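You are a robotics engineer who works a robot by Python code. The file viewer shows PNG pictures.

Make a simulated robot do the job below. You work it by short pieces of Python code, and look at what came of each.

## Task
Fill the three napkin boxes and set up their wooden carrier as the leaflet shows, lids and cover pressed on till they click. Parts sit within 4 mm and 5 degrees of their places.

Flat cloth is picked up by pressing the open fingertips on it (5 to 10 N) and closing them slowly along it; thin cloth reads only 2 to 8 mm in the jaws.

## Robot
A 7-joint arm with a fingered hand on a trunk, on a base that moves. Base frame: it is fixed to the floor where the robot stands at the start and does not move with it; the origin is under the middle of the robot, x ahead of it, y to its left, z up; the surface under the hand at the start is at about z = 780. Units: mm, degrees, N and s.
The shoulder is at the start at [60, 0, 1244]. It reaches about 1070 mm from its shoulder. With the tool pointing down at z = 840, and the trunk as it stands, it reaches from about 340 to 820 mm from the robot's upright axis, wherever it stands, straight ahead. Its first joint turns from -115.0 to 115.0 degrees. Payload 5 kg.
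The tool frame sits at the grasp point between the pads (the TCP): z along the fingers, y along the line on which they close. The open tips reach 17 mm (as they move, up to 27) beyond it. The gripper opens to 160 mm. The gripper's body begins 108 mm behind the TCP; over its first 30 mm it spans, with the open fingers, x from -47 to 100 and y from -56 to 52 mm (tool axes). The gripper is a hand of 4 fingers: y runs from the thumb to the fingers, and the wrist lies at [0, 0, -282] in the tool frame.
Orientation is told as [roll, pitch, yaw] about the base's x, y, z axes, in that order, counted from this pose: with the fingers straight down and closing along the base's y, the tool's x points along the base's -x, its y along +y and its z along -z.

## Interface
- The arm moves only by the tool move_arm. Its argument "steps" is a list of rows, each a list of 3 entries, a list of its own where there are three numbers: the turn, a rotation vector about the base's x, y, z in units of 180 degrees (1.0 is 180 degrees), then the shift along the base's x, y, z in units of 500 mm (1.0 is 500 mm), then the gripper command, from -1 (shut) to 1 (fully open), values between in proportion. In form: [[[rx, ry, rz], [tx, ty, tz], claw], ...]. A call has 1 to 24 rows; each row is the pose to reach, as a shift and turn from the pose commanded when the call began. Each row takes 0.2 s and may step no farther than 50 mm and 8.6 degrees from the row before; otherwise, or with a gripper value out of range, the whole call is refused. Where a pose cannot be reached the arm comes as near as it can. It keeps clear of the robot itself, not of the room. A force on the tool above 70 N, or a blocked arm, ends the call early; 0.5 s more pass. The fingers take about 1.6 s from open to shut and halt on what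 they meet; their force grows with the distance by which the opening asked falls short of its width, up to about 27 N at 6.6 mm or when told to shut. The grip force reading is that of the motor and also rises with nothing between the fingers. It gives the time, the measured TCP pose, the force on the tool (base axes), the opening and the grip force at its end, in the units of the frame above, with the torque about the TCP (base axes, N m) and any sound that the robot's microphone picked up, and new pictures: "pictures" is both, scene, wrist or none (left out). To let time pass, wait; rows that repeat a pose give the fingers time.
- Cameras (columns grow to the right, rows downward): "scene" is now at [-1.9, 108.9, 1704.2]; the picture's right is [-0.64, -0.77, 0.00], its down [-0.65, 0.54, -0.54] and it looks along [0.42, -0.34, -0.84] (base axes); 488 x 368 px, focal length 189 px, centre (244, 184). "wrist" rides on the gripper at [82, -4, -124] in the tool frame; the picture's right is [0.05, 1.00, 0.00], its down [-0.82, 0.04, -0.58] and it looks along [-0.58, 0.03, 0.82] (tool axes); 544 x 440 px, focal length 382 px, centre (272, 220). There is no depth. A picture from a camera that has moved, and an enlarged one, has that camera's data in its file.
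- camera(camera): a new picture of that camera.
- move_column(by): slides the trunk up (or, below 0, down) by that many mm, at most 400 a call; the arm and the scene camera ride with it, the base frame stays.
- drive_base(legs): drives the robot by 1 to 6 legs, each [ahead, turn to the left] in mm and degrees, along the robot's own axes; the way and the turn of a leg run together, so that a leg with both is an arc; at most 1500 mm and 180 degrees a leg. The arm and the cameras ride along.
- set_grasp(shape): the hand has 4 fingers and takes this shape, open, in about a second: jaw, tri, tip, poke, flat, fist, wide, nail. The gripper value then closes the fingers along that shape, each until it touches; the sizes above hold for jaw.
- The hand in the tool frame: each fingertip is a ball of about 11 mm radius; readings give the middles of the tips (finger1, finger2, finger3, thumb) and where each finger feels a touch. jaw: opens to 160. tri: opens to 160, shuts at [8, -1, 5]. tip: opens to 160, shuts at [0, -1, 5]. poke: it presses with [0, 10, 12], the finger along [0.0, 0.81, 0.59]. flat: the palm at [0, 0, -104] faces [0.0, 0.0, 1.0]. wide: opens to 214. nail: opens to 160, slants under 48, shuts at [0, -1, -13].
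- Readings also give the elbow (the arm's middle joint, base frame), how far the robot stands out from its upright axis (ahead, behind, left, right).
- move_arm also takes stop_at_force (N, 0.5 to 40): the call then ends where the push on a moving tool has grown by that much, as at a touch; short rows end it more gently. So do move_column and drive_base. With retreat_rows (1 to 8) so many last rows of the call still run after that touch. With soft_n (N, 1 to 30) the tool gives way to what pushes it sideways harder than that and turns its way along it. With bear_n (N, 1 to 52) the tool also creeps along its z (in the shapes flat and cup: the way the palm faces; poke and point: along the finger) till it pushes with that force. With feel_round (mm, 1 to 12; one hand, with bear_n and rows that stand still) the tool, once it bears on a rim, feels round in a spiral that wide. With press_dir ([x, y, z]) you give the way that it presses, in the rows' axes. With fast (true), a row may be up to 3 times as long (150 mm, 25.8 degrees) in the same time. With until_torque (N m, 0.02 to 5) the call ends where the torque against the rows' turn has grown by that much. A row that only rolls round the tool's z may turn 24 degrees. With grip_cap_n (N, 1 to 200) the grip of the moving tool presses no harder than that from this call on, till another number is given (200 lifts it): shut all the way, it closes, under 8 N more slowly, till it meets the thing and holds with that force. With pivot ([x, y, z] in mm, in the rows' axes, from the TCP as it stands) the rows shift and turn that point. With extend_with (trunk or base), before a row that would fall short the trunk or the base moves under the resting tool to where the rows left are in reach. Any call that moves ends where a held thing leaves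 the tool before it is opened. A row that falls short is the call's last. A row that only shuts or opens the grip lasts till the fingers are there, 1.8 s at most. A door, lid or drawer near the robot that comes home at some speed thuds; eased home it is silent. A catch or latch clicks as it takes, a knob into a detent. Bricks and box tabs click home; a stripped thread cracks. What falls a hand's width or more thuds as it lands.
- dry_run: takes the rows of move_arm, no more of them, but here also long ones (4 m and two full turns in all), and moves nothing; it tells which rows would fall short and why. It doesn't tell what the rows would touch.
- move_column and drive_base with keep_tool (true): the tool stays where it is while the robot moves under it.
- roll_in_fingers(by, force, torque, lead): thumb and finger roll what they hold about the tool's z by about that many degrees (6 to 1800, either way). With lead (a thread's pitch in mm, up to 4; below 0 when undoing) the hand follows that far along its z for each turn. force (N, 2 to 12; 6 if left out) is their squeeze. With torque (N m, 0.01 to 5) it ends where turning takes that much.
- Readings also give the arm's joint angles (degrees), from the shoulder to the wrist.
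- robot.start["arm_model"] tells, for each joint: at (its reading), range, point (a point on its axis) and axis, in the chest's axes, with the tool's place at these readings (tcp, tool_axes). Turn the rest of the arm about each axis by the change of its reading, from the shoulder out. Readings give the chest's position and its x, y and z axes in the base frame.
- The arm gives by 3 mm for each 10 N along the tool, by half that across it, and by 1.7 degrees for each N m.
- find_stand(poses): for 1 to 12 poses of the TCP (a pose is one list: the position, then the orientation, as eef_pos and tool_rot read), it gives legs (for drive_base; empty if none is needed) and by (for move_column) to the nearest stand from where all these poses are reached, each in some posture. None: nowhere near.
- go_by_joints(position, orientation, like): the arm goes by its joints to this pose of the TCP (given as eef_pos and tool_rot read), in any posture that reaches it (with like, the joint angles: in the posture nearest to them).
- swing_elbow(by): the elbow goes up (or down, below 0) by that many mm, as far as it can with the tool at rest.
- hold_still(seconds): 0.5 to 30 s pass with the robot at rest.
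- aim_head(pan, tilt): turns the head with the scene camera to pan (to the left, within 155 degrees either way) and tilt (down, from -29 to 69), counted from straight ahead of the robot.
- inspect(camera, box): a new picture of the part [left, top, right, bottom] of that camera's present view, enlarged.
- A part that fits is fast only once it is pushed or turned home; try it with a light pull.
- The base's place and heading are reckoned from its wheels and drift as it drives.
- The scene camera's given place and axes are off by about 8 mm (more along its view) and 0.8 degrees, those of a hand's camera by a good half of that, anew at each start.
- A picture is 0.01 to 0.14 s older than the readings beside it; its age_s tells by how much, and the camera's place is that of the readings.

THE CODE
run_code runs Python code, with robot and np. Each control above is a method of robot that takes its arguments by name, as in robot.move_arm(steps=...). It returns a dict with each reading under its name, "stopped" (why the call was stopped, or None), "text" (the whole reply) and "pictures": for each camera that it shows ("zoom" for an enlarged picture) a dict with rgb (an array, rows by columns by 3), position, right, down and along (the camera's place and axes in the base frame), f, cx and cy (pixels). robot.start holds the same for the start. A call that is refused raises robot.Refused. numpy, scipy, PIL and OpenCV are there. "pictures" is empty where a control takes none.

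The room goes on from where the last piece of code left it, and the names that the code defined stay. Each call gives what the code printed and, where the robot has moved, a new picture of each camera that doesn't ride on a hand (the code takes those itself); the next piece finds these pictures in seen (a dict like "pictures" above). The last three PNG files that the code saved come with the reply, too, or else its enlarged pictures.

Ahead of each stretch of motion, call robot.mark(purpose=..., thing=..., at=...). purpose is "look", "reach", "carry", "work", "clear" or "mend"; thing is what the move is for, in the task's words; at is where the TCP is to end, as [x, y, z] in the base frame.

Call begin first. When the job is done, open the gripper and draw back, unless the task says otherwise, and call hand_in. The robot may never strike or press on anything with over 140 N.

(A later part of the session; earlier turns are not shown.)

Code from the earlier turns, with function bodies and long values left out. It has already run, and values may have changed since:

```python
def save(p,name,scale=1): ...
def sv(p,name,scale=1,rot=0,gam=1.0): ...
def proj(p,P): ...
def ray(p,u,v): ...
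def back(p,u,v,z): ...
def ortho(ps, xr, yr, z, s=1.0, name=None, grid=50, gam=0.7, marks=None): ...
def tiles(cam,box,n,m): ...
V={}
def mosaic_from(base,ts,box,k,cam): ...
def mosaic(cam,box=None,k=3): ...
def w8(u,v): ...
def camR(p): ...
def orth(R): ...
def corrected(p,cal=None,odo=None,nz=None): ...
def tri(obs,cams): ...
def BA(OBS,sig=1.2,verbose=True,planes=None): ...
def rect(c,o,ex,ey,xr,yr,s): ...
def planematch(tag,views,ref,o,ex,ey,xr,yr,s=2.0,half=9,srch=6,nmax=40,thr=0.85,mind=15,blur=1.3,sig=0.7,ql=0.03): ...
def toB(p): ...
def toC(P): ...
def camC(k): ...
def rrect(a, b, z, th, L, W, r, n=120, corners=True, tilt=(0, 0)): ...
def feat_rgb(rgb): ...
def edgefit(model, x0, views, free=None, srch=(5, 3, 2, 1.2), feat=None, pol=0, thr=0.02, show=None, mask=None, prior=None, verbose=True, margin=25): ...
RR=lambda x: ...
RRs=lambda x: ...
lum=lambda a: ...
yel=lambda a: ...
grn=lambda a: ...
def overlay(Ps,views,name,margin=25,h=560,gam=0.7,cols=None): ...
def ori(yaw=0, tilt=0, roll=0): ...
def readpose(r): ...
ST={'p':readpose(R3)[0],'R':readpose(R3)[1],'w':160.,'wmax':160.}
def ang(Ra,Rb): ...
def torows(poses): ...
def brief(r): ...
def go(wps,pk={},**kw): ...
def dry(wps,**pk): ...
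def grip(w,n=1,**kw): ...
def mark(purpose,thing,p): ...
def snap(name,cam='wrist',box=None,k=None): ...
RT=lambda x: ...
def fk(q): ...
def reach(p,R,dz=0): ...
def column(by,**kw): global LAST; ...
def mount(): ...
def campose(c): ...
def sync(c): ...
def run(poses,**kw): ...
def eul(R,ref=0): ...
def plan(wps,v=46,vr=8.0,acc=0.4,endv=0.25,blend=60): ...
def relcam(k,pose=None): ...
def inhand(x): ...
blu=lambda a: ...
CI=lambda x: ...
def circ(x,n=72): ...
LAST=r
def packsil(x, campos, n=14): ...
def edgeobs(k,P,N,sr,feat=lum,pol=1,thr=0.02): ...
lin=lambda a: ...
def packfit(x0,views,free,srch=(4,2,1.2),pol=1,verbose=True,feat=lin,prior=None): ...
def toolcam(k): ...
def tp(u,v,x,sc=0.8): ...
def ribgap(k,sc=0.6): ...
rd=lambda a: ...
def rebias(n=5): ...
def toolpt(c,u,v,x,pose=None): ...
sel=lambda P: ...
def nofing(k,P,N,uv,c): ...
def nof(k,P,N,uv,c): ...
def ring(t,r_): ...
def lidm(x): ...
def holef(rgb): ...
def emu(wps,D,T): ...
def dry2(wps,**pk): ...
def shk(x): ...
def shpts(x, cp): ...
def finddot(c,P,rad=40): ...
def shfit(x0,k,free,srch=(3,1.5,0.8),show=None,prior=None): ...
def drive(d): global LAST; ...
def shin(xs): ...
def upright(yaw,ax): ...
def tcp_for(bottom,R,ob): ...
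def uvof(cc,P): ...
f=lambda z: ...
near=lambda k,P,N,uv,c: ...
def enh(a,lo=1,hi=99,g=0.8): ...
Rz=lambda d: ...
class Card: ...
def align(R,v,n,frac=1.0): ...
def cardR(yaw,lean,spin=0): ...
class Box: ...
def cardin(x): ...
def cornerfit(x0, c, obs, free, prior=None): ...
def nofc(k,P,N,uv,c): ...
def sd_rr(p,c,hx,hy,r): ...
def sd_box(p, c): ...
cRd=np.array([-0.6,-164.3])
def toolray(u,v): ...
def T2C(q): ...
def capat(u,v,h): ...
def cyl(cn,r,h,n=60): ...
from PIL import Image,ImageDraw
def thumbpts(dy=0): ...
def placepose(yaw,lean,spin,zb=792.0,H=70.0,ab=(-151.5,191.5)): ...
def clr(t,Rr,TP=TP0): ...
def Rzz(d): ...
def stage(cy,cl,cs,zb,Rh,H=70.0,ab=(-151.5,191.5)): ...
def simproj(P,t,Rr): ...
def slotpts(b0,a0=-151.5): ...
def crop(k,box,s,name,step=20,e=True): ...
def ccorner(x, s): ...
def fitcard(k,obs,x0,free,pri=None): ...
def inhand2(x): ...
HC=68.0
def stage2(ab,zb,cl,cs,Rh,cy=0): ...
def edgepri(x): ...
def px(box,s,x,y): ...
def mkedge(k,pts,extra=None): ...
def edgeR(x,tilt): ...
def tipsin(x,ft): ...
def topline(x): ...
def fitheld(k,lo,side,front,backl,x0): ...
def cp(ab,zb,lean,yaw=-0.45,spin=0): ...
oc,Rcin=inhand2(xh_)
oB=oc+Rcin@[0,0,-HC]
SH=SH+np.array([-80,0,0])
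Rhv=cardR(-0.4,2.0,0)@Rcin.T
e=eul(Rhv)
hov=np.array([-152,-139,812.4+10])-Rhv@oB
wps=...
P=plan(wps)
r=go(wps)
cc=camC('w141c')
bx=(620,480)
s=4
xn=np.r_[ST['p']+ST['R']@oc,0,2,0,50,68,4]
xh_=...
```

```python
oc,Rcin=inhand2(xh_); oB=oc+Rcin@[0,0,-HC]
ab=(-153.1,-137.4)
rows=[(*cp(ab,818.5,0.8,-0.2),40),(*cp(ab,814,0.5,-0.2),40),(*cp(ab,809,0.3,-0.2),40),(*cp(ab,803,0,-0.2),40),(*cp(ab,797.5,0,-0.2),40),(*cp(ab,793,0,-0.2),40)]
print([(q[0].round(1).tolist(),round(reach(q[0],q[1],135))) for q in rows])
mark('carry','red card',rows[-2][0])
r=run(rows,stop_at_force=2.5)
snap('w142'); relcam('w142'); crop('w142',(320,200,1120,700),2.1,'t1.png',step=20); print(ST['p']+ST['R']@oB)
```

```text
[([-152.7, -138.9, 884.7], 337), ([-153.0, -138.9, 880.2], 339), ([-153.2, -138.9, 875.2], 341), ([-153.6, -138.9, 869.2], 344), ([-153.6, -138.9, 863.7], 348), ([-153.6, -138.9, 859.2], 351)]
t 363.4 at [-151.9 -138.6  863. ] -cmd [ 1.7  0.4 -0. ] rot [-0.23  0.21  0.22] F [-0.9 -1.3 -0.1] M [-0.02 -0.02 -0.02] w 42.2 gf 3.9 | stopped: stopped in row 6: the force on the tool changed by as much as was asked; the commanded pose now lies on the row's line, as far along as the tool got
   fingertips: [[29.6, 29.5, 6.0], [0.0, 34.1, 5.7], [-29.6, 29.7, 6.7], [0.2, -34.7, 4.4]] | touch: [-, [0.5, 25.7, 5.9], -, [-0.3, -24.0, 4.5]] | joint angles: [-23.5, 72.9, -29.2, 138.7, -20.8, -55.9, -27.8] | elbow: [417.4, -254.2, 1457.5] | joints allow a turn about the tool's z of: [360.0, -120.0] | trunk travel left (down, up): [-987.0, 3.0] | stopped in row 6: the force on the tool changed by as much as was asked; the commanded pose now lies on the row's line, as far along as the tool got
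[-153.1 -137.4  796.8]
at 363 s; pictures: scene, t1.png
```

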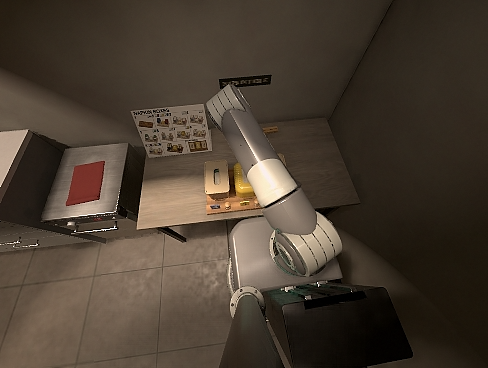

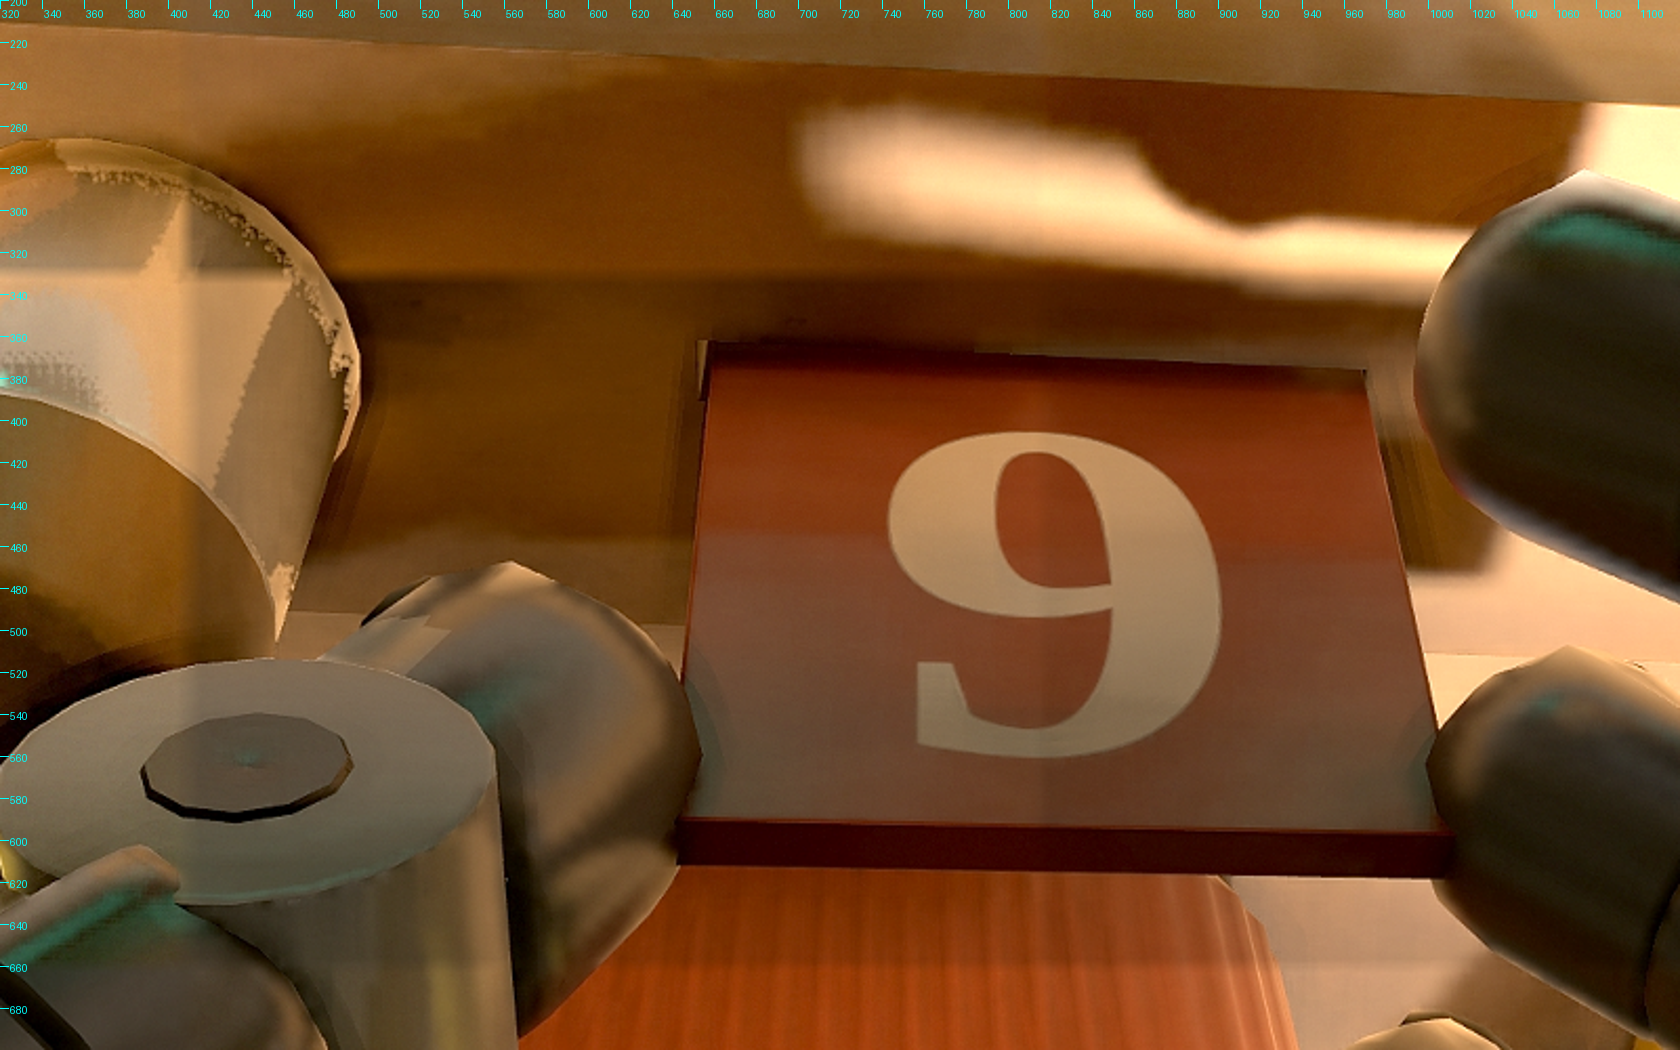

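```python
p_=ST['p'].copy(); R_=ST['R'].copy()
mark('clear','red card',p_+[-5,1,60])
r=run([(p_+[0,0.8,0],R_,48),(p_+[0,1.3,0.5],R_,54)])
snap('w143'); relcam('w143'); crop('w143',(320,200,1120,700),2.1,'t1.png',step=20)
```

```text
t 364.6 at [-152.6 -136.4  863.1] -cmd [ 1.   1.2 -0.4] rot [-0.23  0.11  0.22] F [ 0.5 -0.1 -0.1] M [ 0.   -0.05 -0.01] w 53.1 gf 0.1 | stopped: None
   fingertips: [[30.0, 36.7, 6.1], [0.7, 38.2, 6.8], [-30.4, 36.9, 5.9], [0.3, -39.1, 4.6]] | joint angles: [-23.6, 72.6, -29.1, 138.8, -20.9, -55.8, -27.7] | elbow: [415.9, -253.2, 1462.6] | joints allow a turn about the tool's z of: [360.0, -120.0] | trunk travel left (down, up): [-987.0, 3.0]
at 365 s; pictures: scene, t1.png
```

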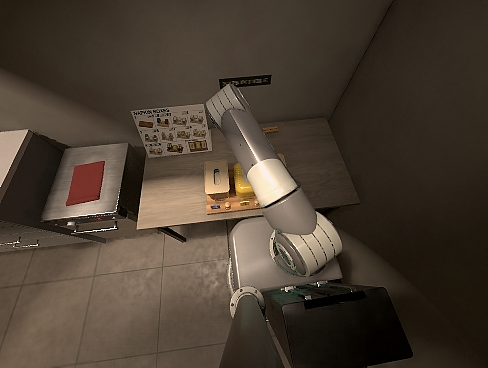

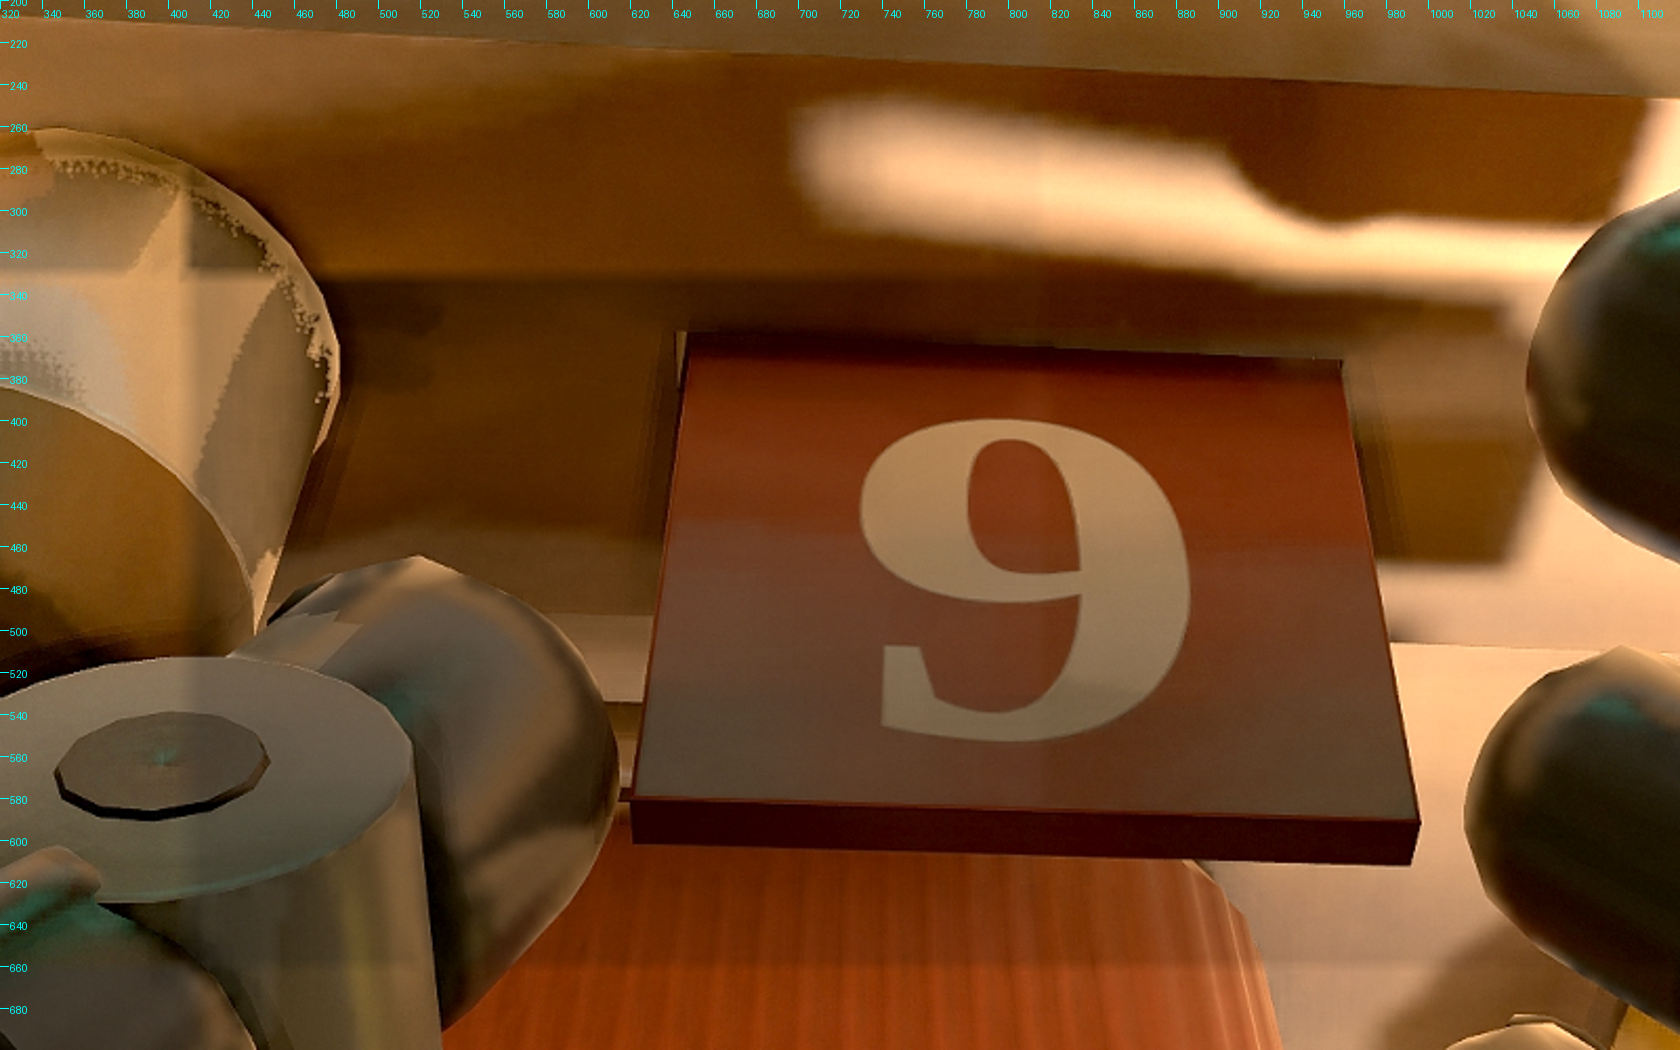

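```python
p_=ST['p'].copy(); e=eul(ST['R'])
end=np.array([-90,-400,1060.])
wps=[(p_+[-1,-0.8,22],None,54,10),((-160,-140,935),ori(e[0],5,e[2]),56,30),((-158,-190,1010),ori(-3,0,0),80,60),(end,ori(-20,0,0),130)]
P=plan(wps)
for q,R2,w_ in P: print(q.round(0),eul(R2).round(1),round(w_),round(reach(q,R2,135)),round(min(sd_box(q+R2@np.array(t_),cRd) for t_ in [(-44,55,-5),(-44,55,-28),(-45,70,-50),(-47,0,-110),(-41,39,5),(-30,39,17)]),1))
dry(wps)
mark('clear','red card',end)
r=go(wps)
snap('s144','scene'); snap('w144'); sv(V['s144'],'s.png',0.7,0,0.75)
```

```text
[-154. -138.  880.] [-0.5 11.5  1.9] 54 336 19.7
[-158. -139.  914.] [-0.5  7.9  1.9] 55 325 18.9
[-159. -152.  953.] [-1.1  3.8  1.5] 62 321 30.3
[-158. -177.  987.] [-2.4  1.6  0.6] 73 324 53.8
[-151. -210. 1011.] [-4.7  0.3  0.1] 84 339 73.0
[-139. -248. 1024.] [-7.7 -0.   0. ] 94 363 84.4
[-127. -287. 1033.] [-10.9  -0.    0. ] 103 391 97.1
[-114. -326. 1042.] [-14.  -0.   0.] 112 421 122.1
[-101. -365. 1052.] [-17.2  -0.    0. ] 122 453 154.9
[ -93. -390. 1058.] [-19.2  -0.    0. ] 128 475 178.3
[ -90. -400. 1060.] [-20.  -0.   0.] 130 484 187.6
11 rows: every row is in reach
fingertips at the last pose, as now bent (base frame): [[326.0, -657.0, 1053.0], [352.0, -672.0, 1052.0], [377.0, -689.0, 1053.0], [311.0, -738.0, 1055.0]]
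rows 11
t 367.3 at [ -88.3 -399.8 1059.2] -cmd [ 1.7  0.2 -0.8] rot [-0.06  0.13  0.19] F [0.1 0.2 0.6] M [-0.02 -0.01  0.  ] w 126.6 gf 0.1 | stopped: None
   fingertips: [[29.6, 75.2, 7.1], [0.9, 74.9, 7.0], [-29.6, 75.3, 7.0], [0.7, -76.7, 4.6]] | joint angles: [-2.3, 53.4, -55.4, 115.5, -102.6, -56.0, 35.8] | elbow: [358.3, -397.6, 1592.0] | joints allow a turn about the tool's z of: [130.0, -240.0] | trunk travel left (down, up): [-987.0, 3.0]
at 367 s; pictures: scene, s.png
```

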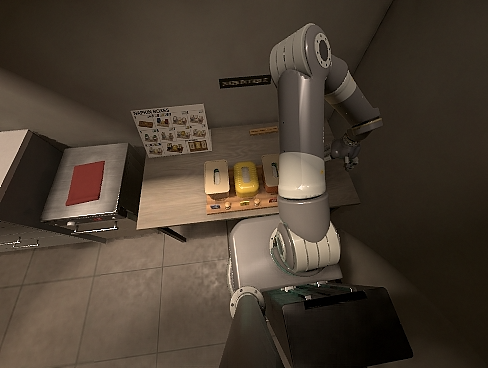

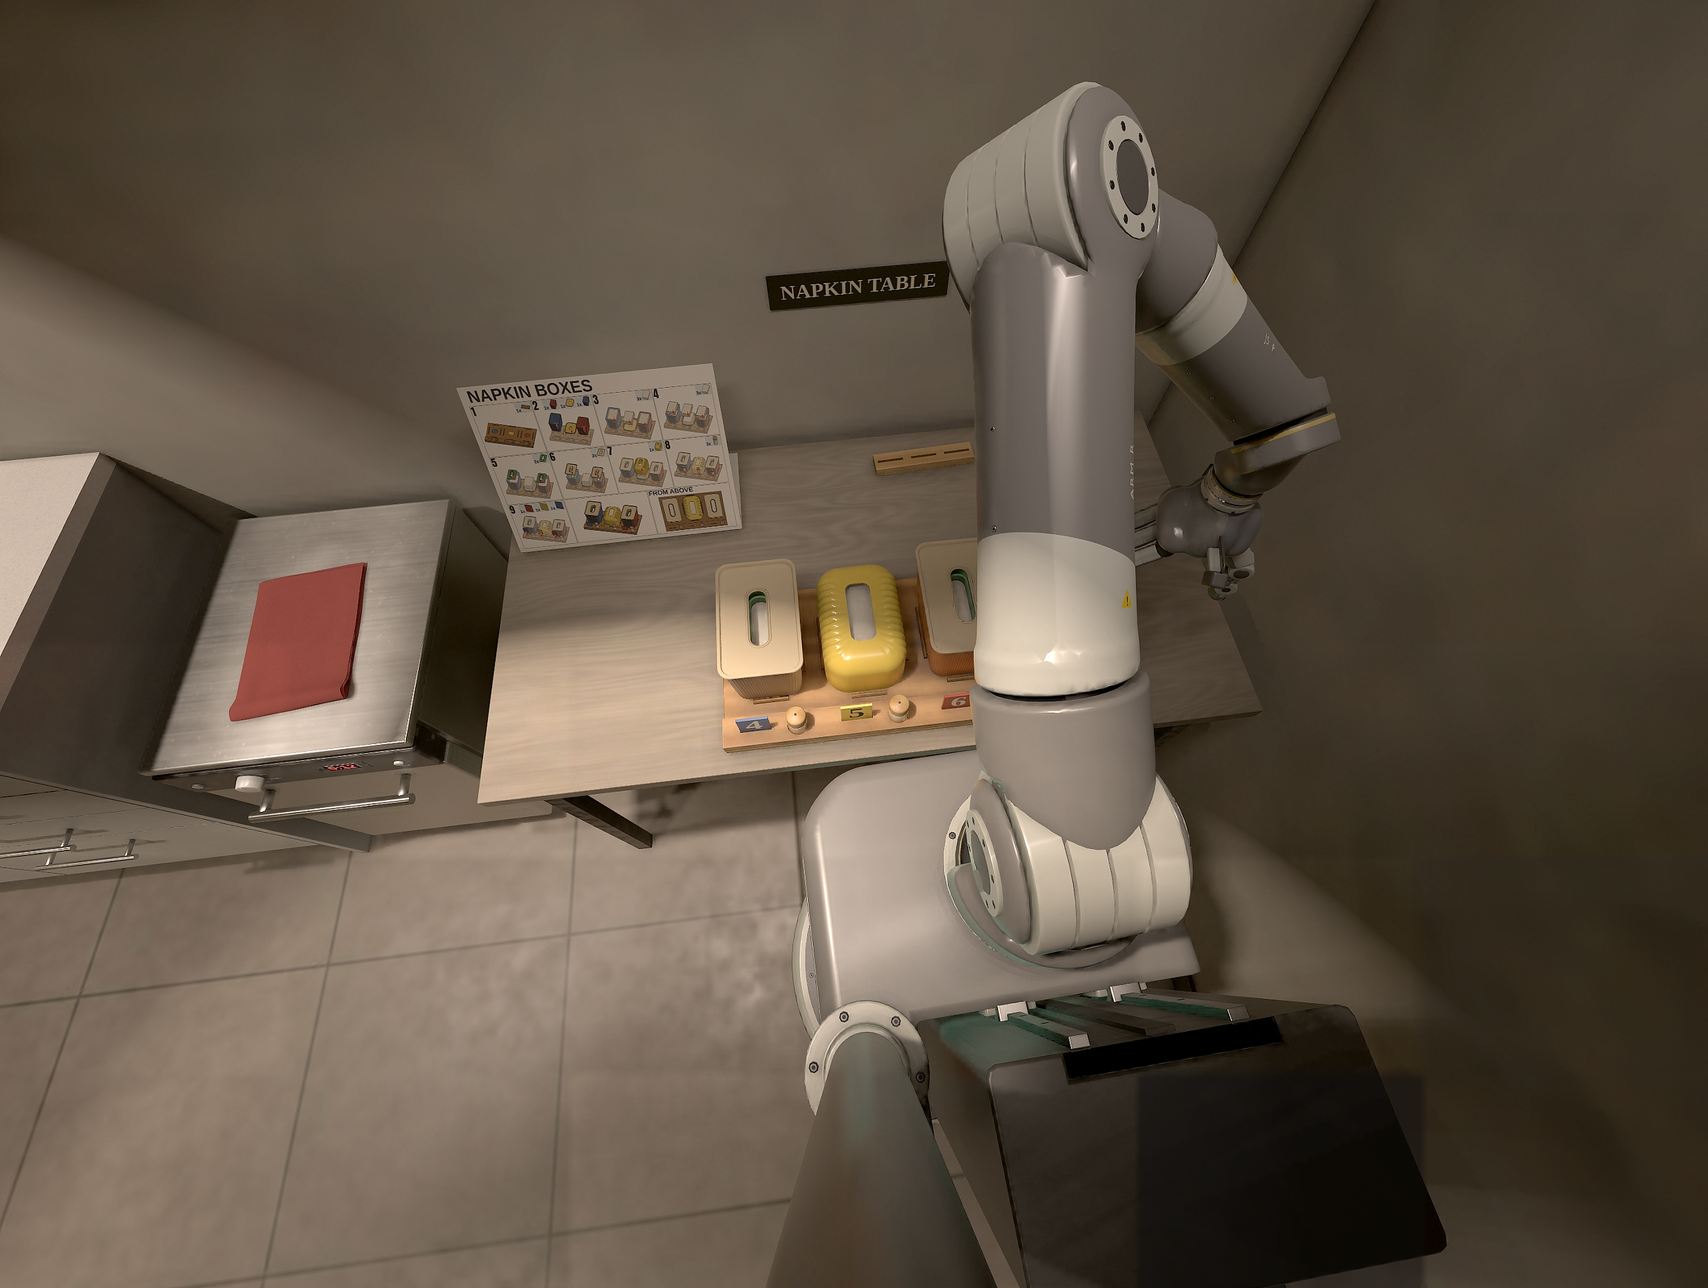

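```python
crop('s144',(990,740,1420,1100),3.6,'t1.png',step=100)
a=np.asarray(V['s121']['rgb'])[600:740,620:1040]
Image.fromarray(enh(a)).resize((1680,560),Image.LANCZOS).save('t2.png')
sv(V['w144'],'w.png',0.8,0,0.7)
```

```text
at 367 s; pictures: t1.png, t2.png, w.png
```

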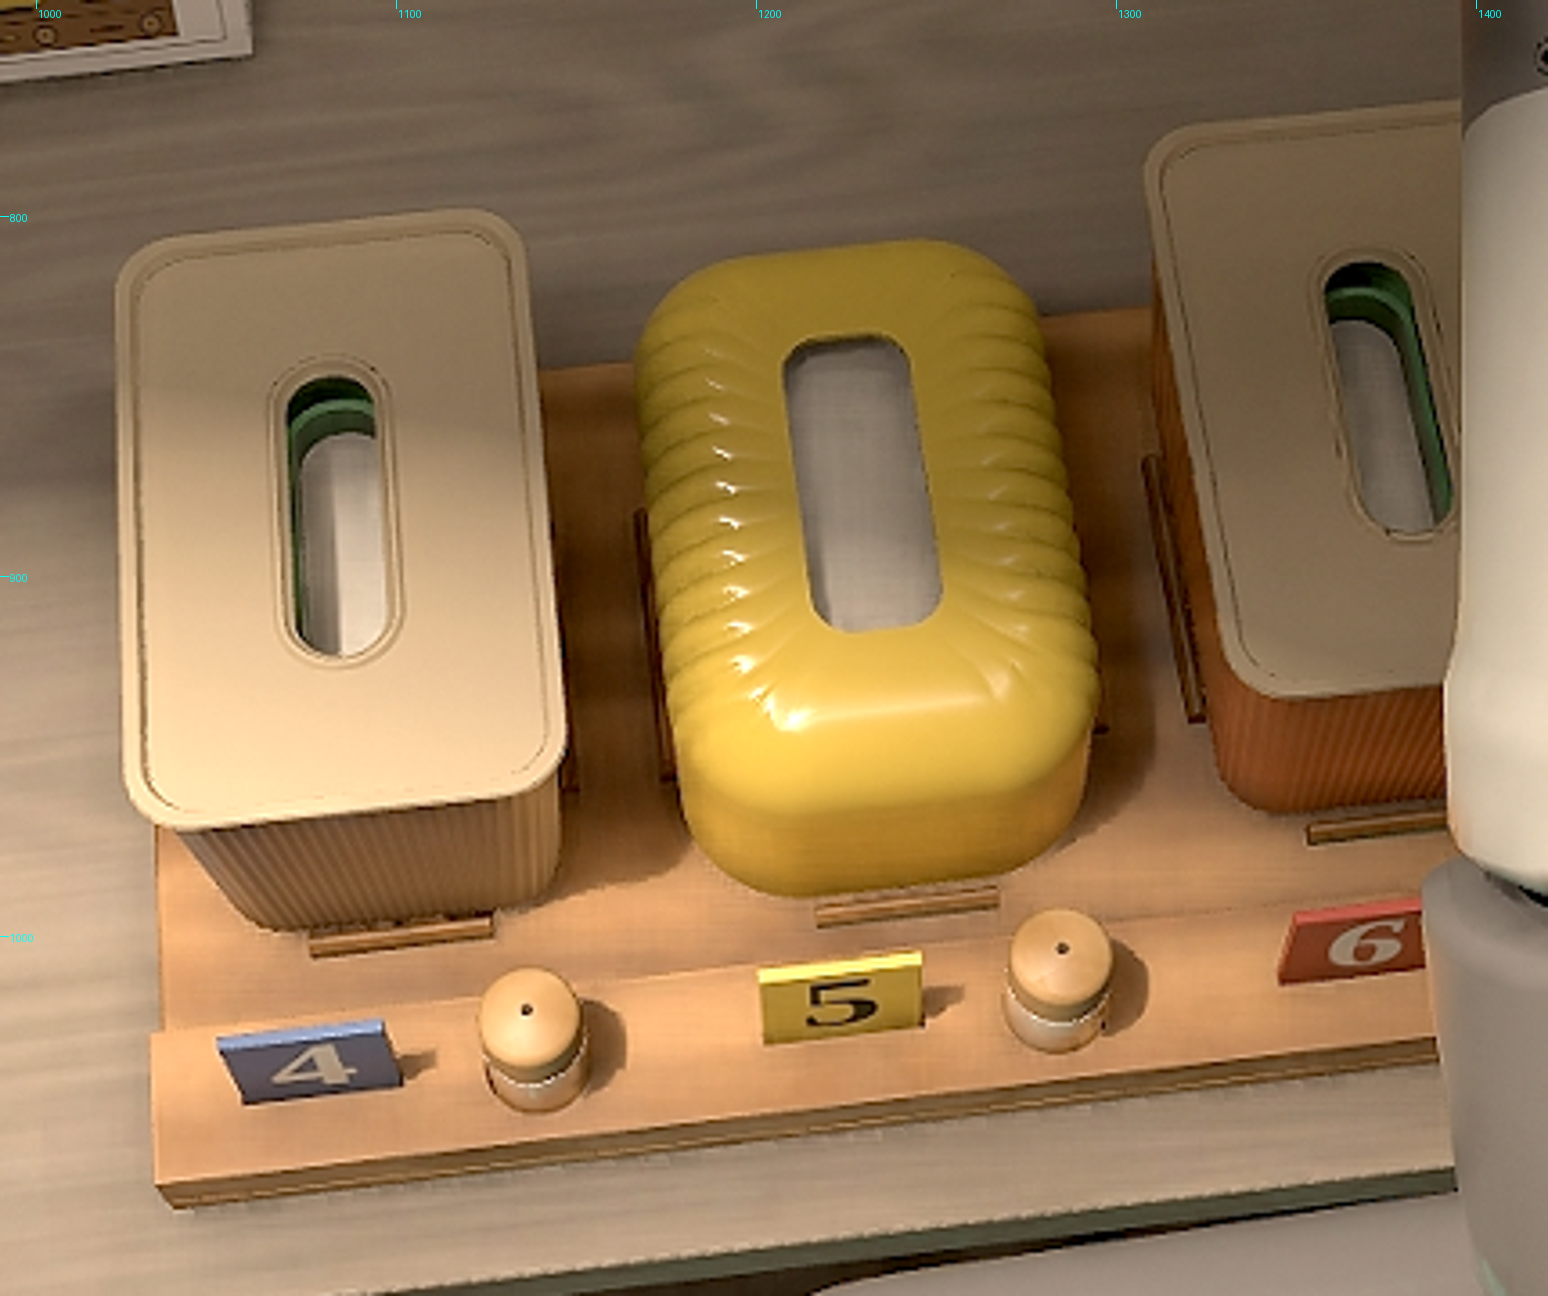

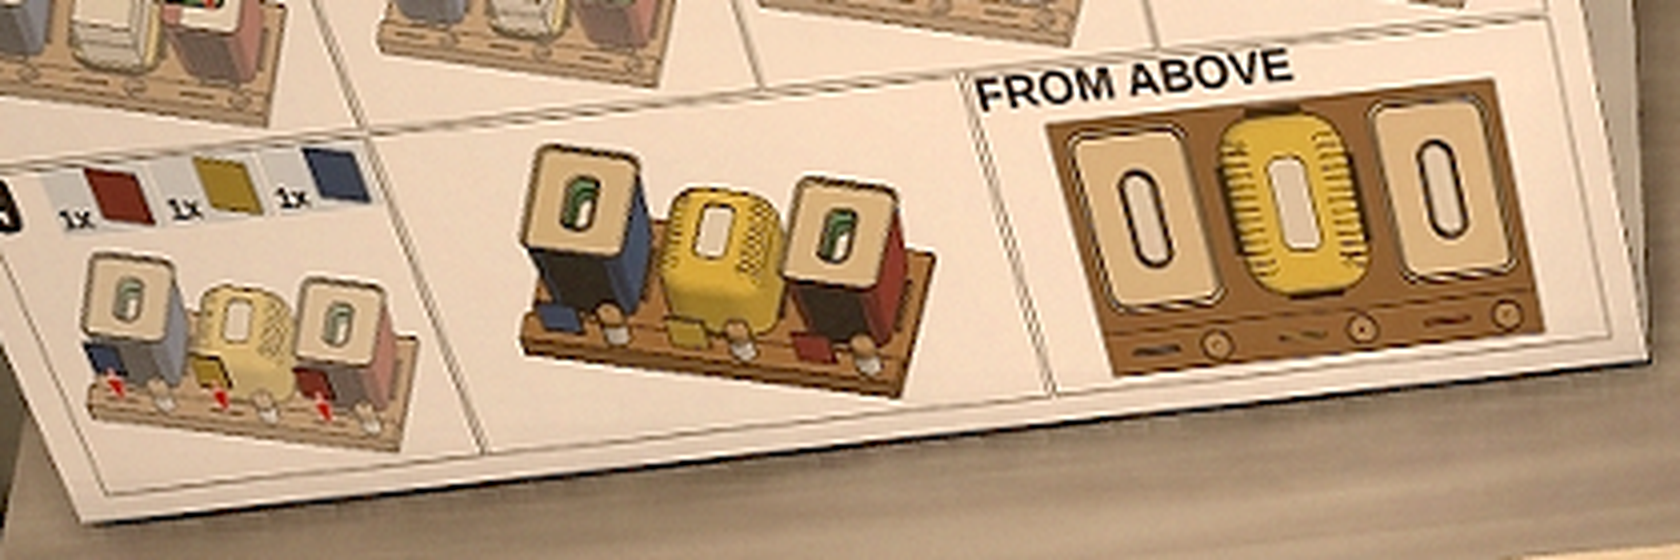

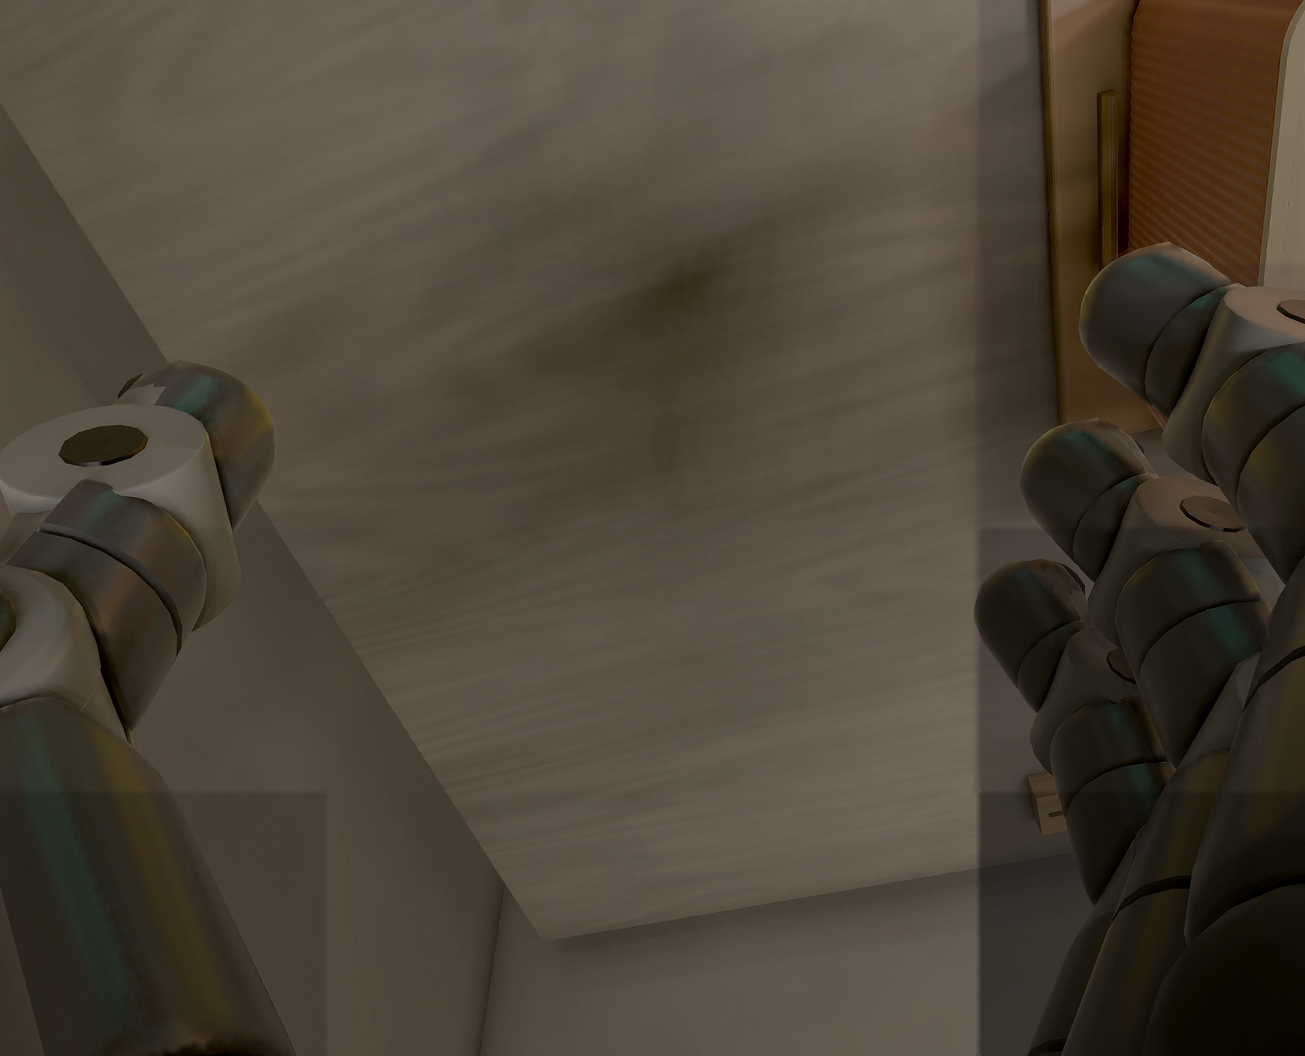

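```python
bx=(320,200); s=2.1
for k,o,e_,ab_ in [('w135c',[(641,799),(645,845),(1430,821),(1420,865)],[(702,355),(1345,380)],(-151,26)),('w143c',[(630,798),(633,843),(1421,821),(1411,866)],[(691,342),(1339,368)],(-153,-137))]:
    obs={q:px(bx,s,*v) for q,v in zip([(-1,-1,1),(1,-1,1),(-1,1,1),(1,1,1)],o)}
    fitcard(k,obs,np.r_[ab_,864,0,0,0,50,68,4],[0,1,2,3,4],mkedge(k,[((-1,-1),px(bx,s,*e_[0])),((-1,1),px(bx,s,*e_[1]))]))
cc=camC('s144'); bx=(990,740); s=3.6
for nm,t_,b_ in [('blue',(220,1047),(244,1104)),('yellow',(759,981),(765,1044)),('red',(1295,925),(1279,985))]:
    T_=back(cc,*px(bx,s,*t_),863.5); B_=back(cc,*px(bx,s,*b_),812.6); print(nm,T_.round(1),B_.round(1),'lean,spin deg',np.degrees((T_-B_)[:2]/51).round(1))
```

```text
fit [-150.74   26.22  863.57   -0.72    2.48    0.     50.     68.      4.  ] res [ 0.9  0.   0.7 -0.   0.6 -0.1  0.1  0.2  2.   0.9]
fit [-152.95 -139.28  863.71   -0.48    0.91    0.     50.     68.      4.  ] res [ 0.  -0.1  0.5  0.1  0.4  0.2 -0.1 -0.2  0.6  0.3]
blue [-153.   215.1  863.5] [-154.2  216.3  812.6] lean,spin deg [ 1.4 -1.3]
yellow [-151.7   51.2  863.5] [-154.3   51.   812.6] lean,spin deg [2.9 0.2]
red [-153.4 -113.6  863.5] [-154.4 -114.1  812.6] lean,spin deg [1.1 0.6]
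at 367 s; pictures: none, as the robot has not moved
```

Request:
hand_in()

```text
Handed in.
```

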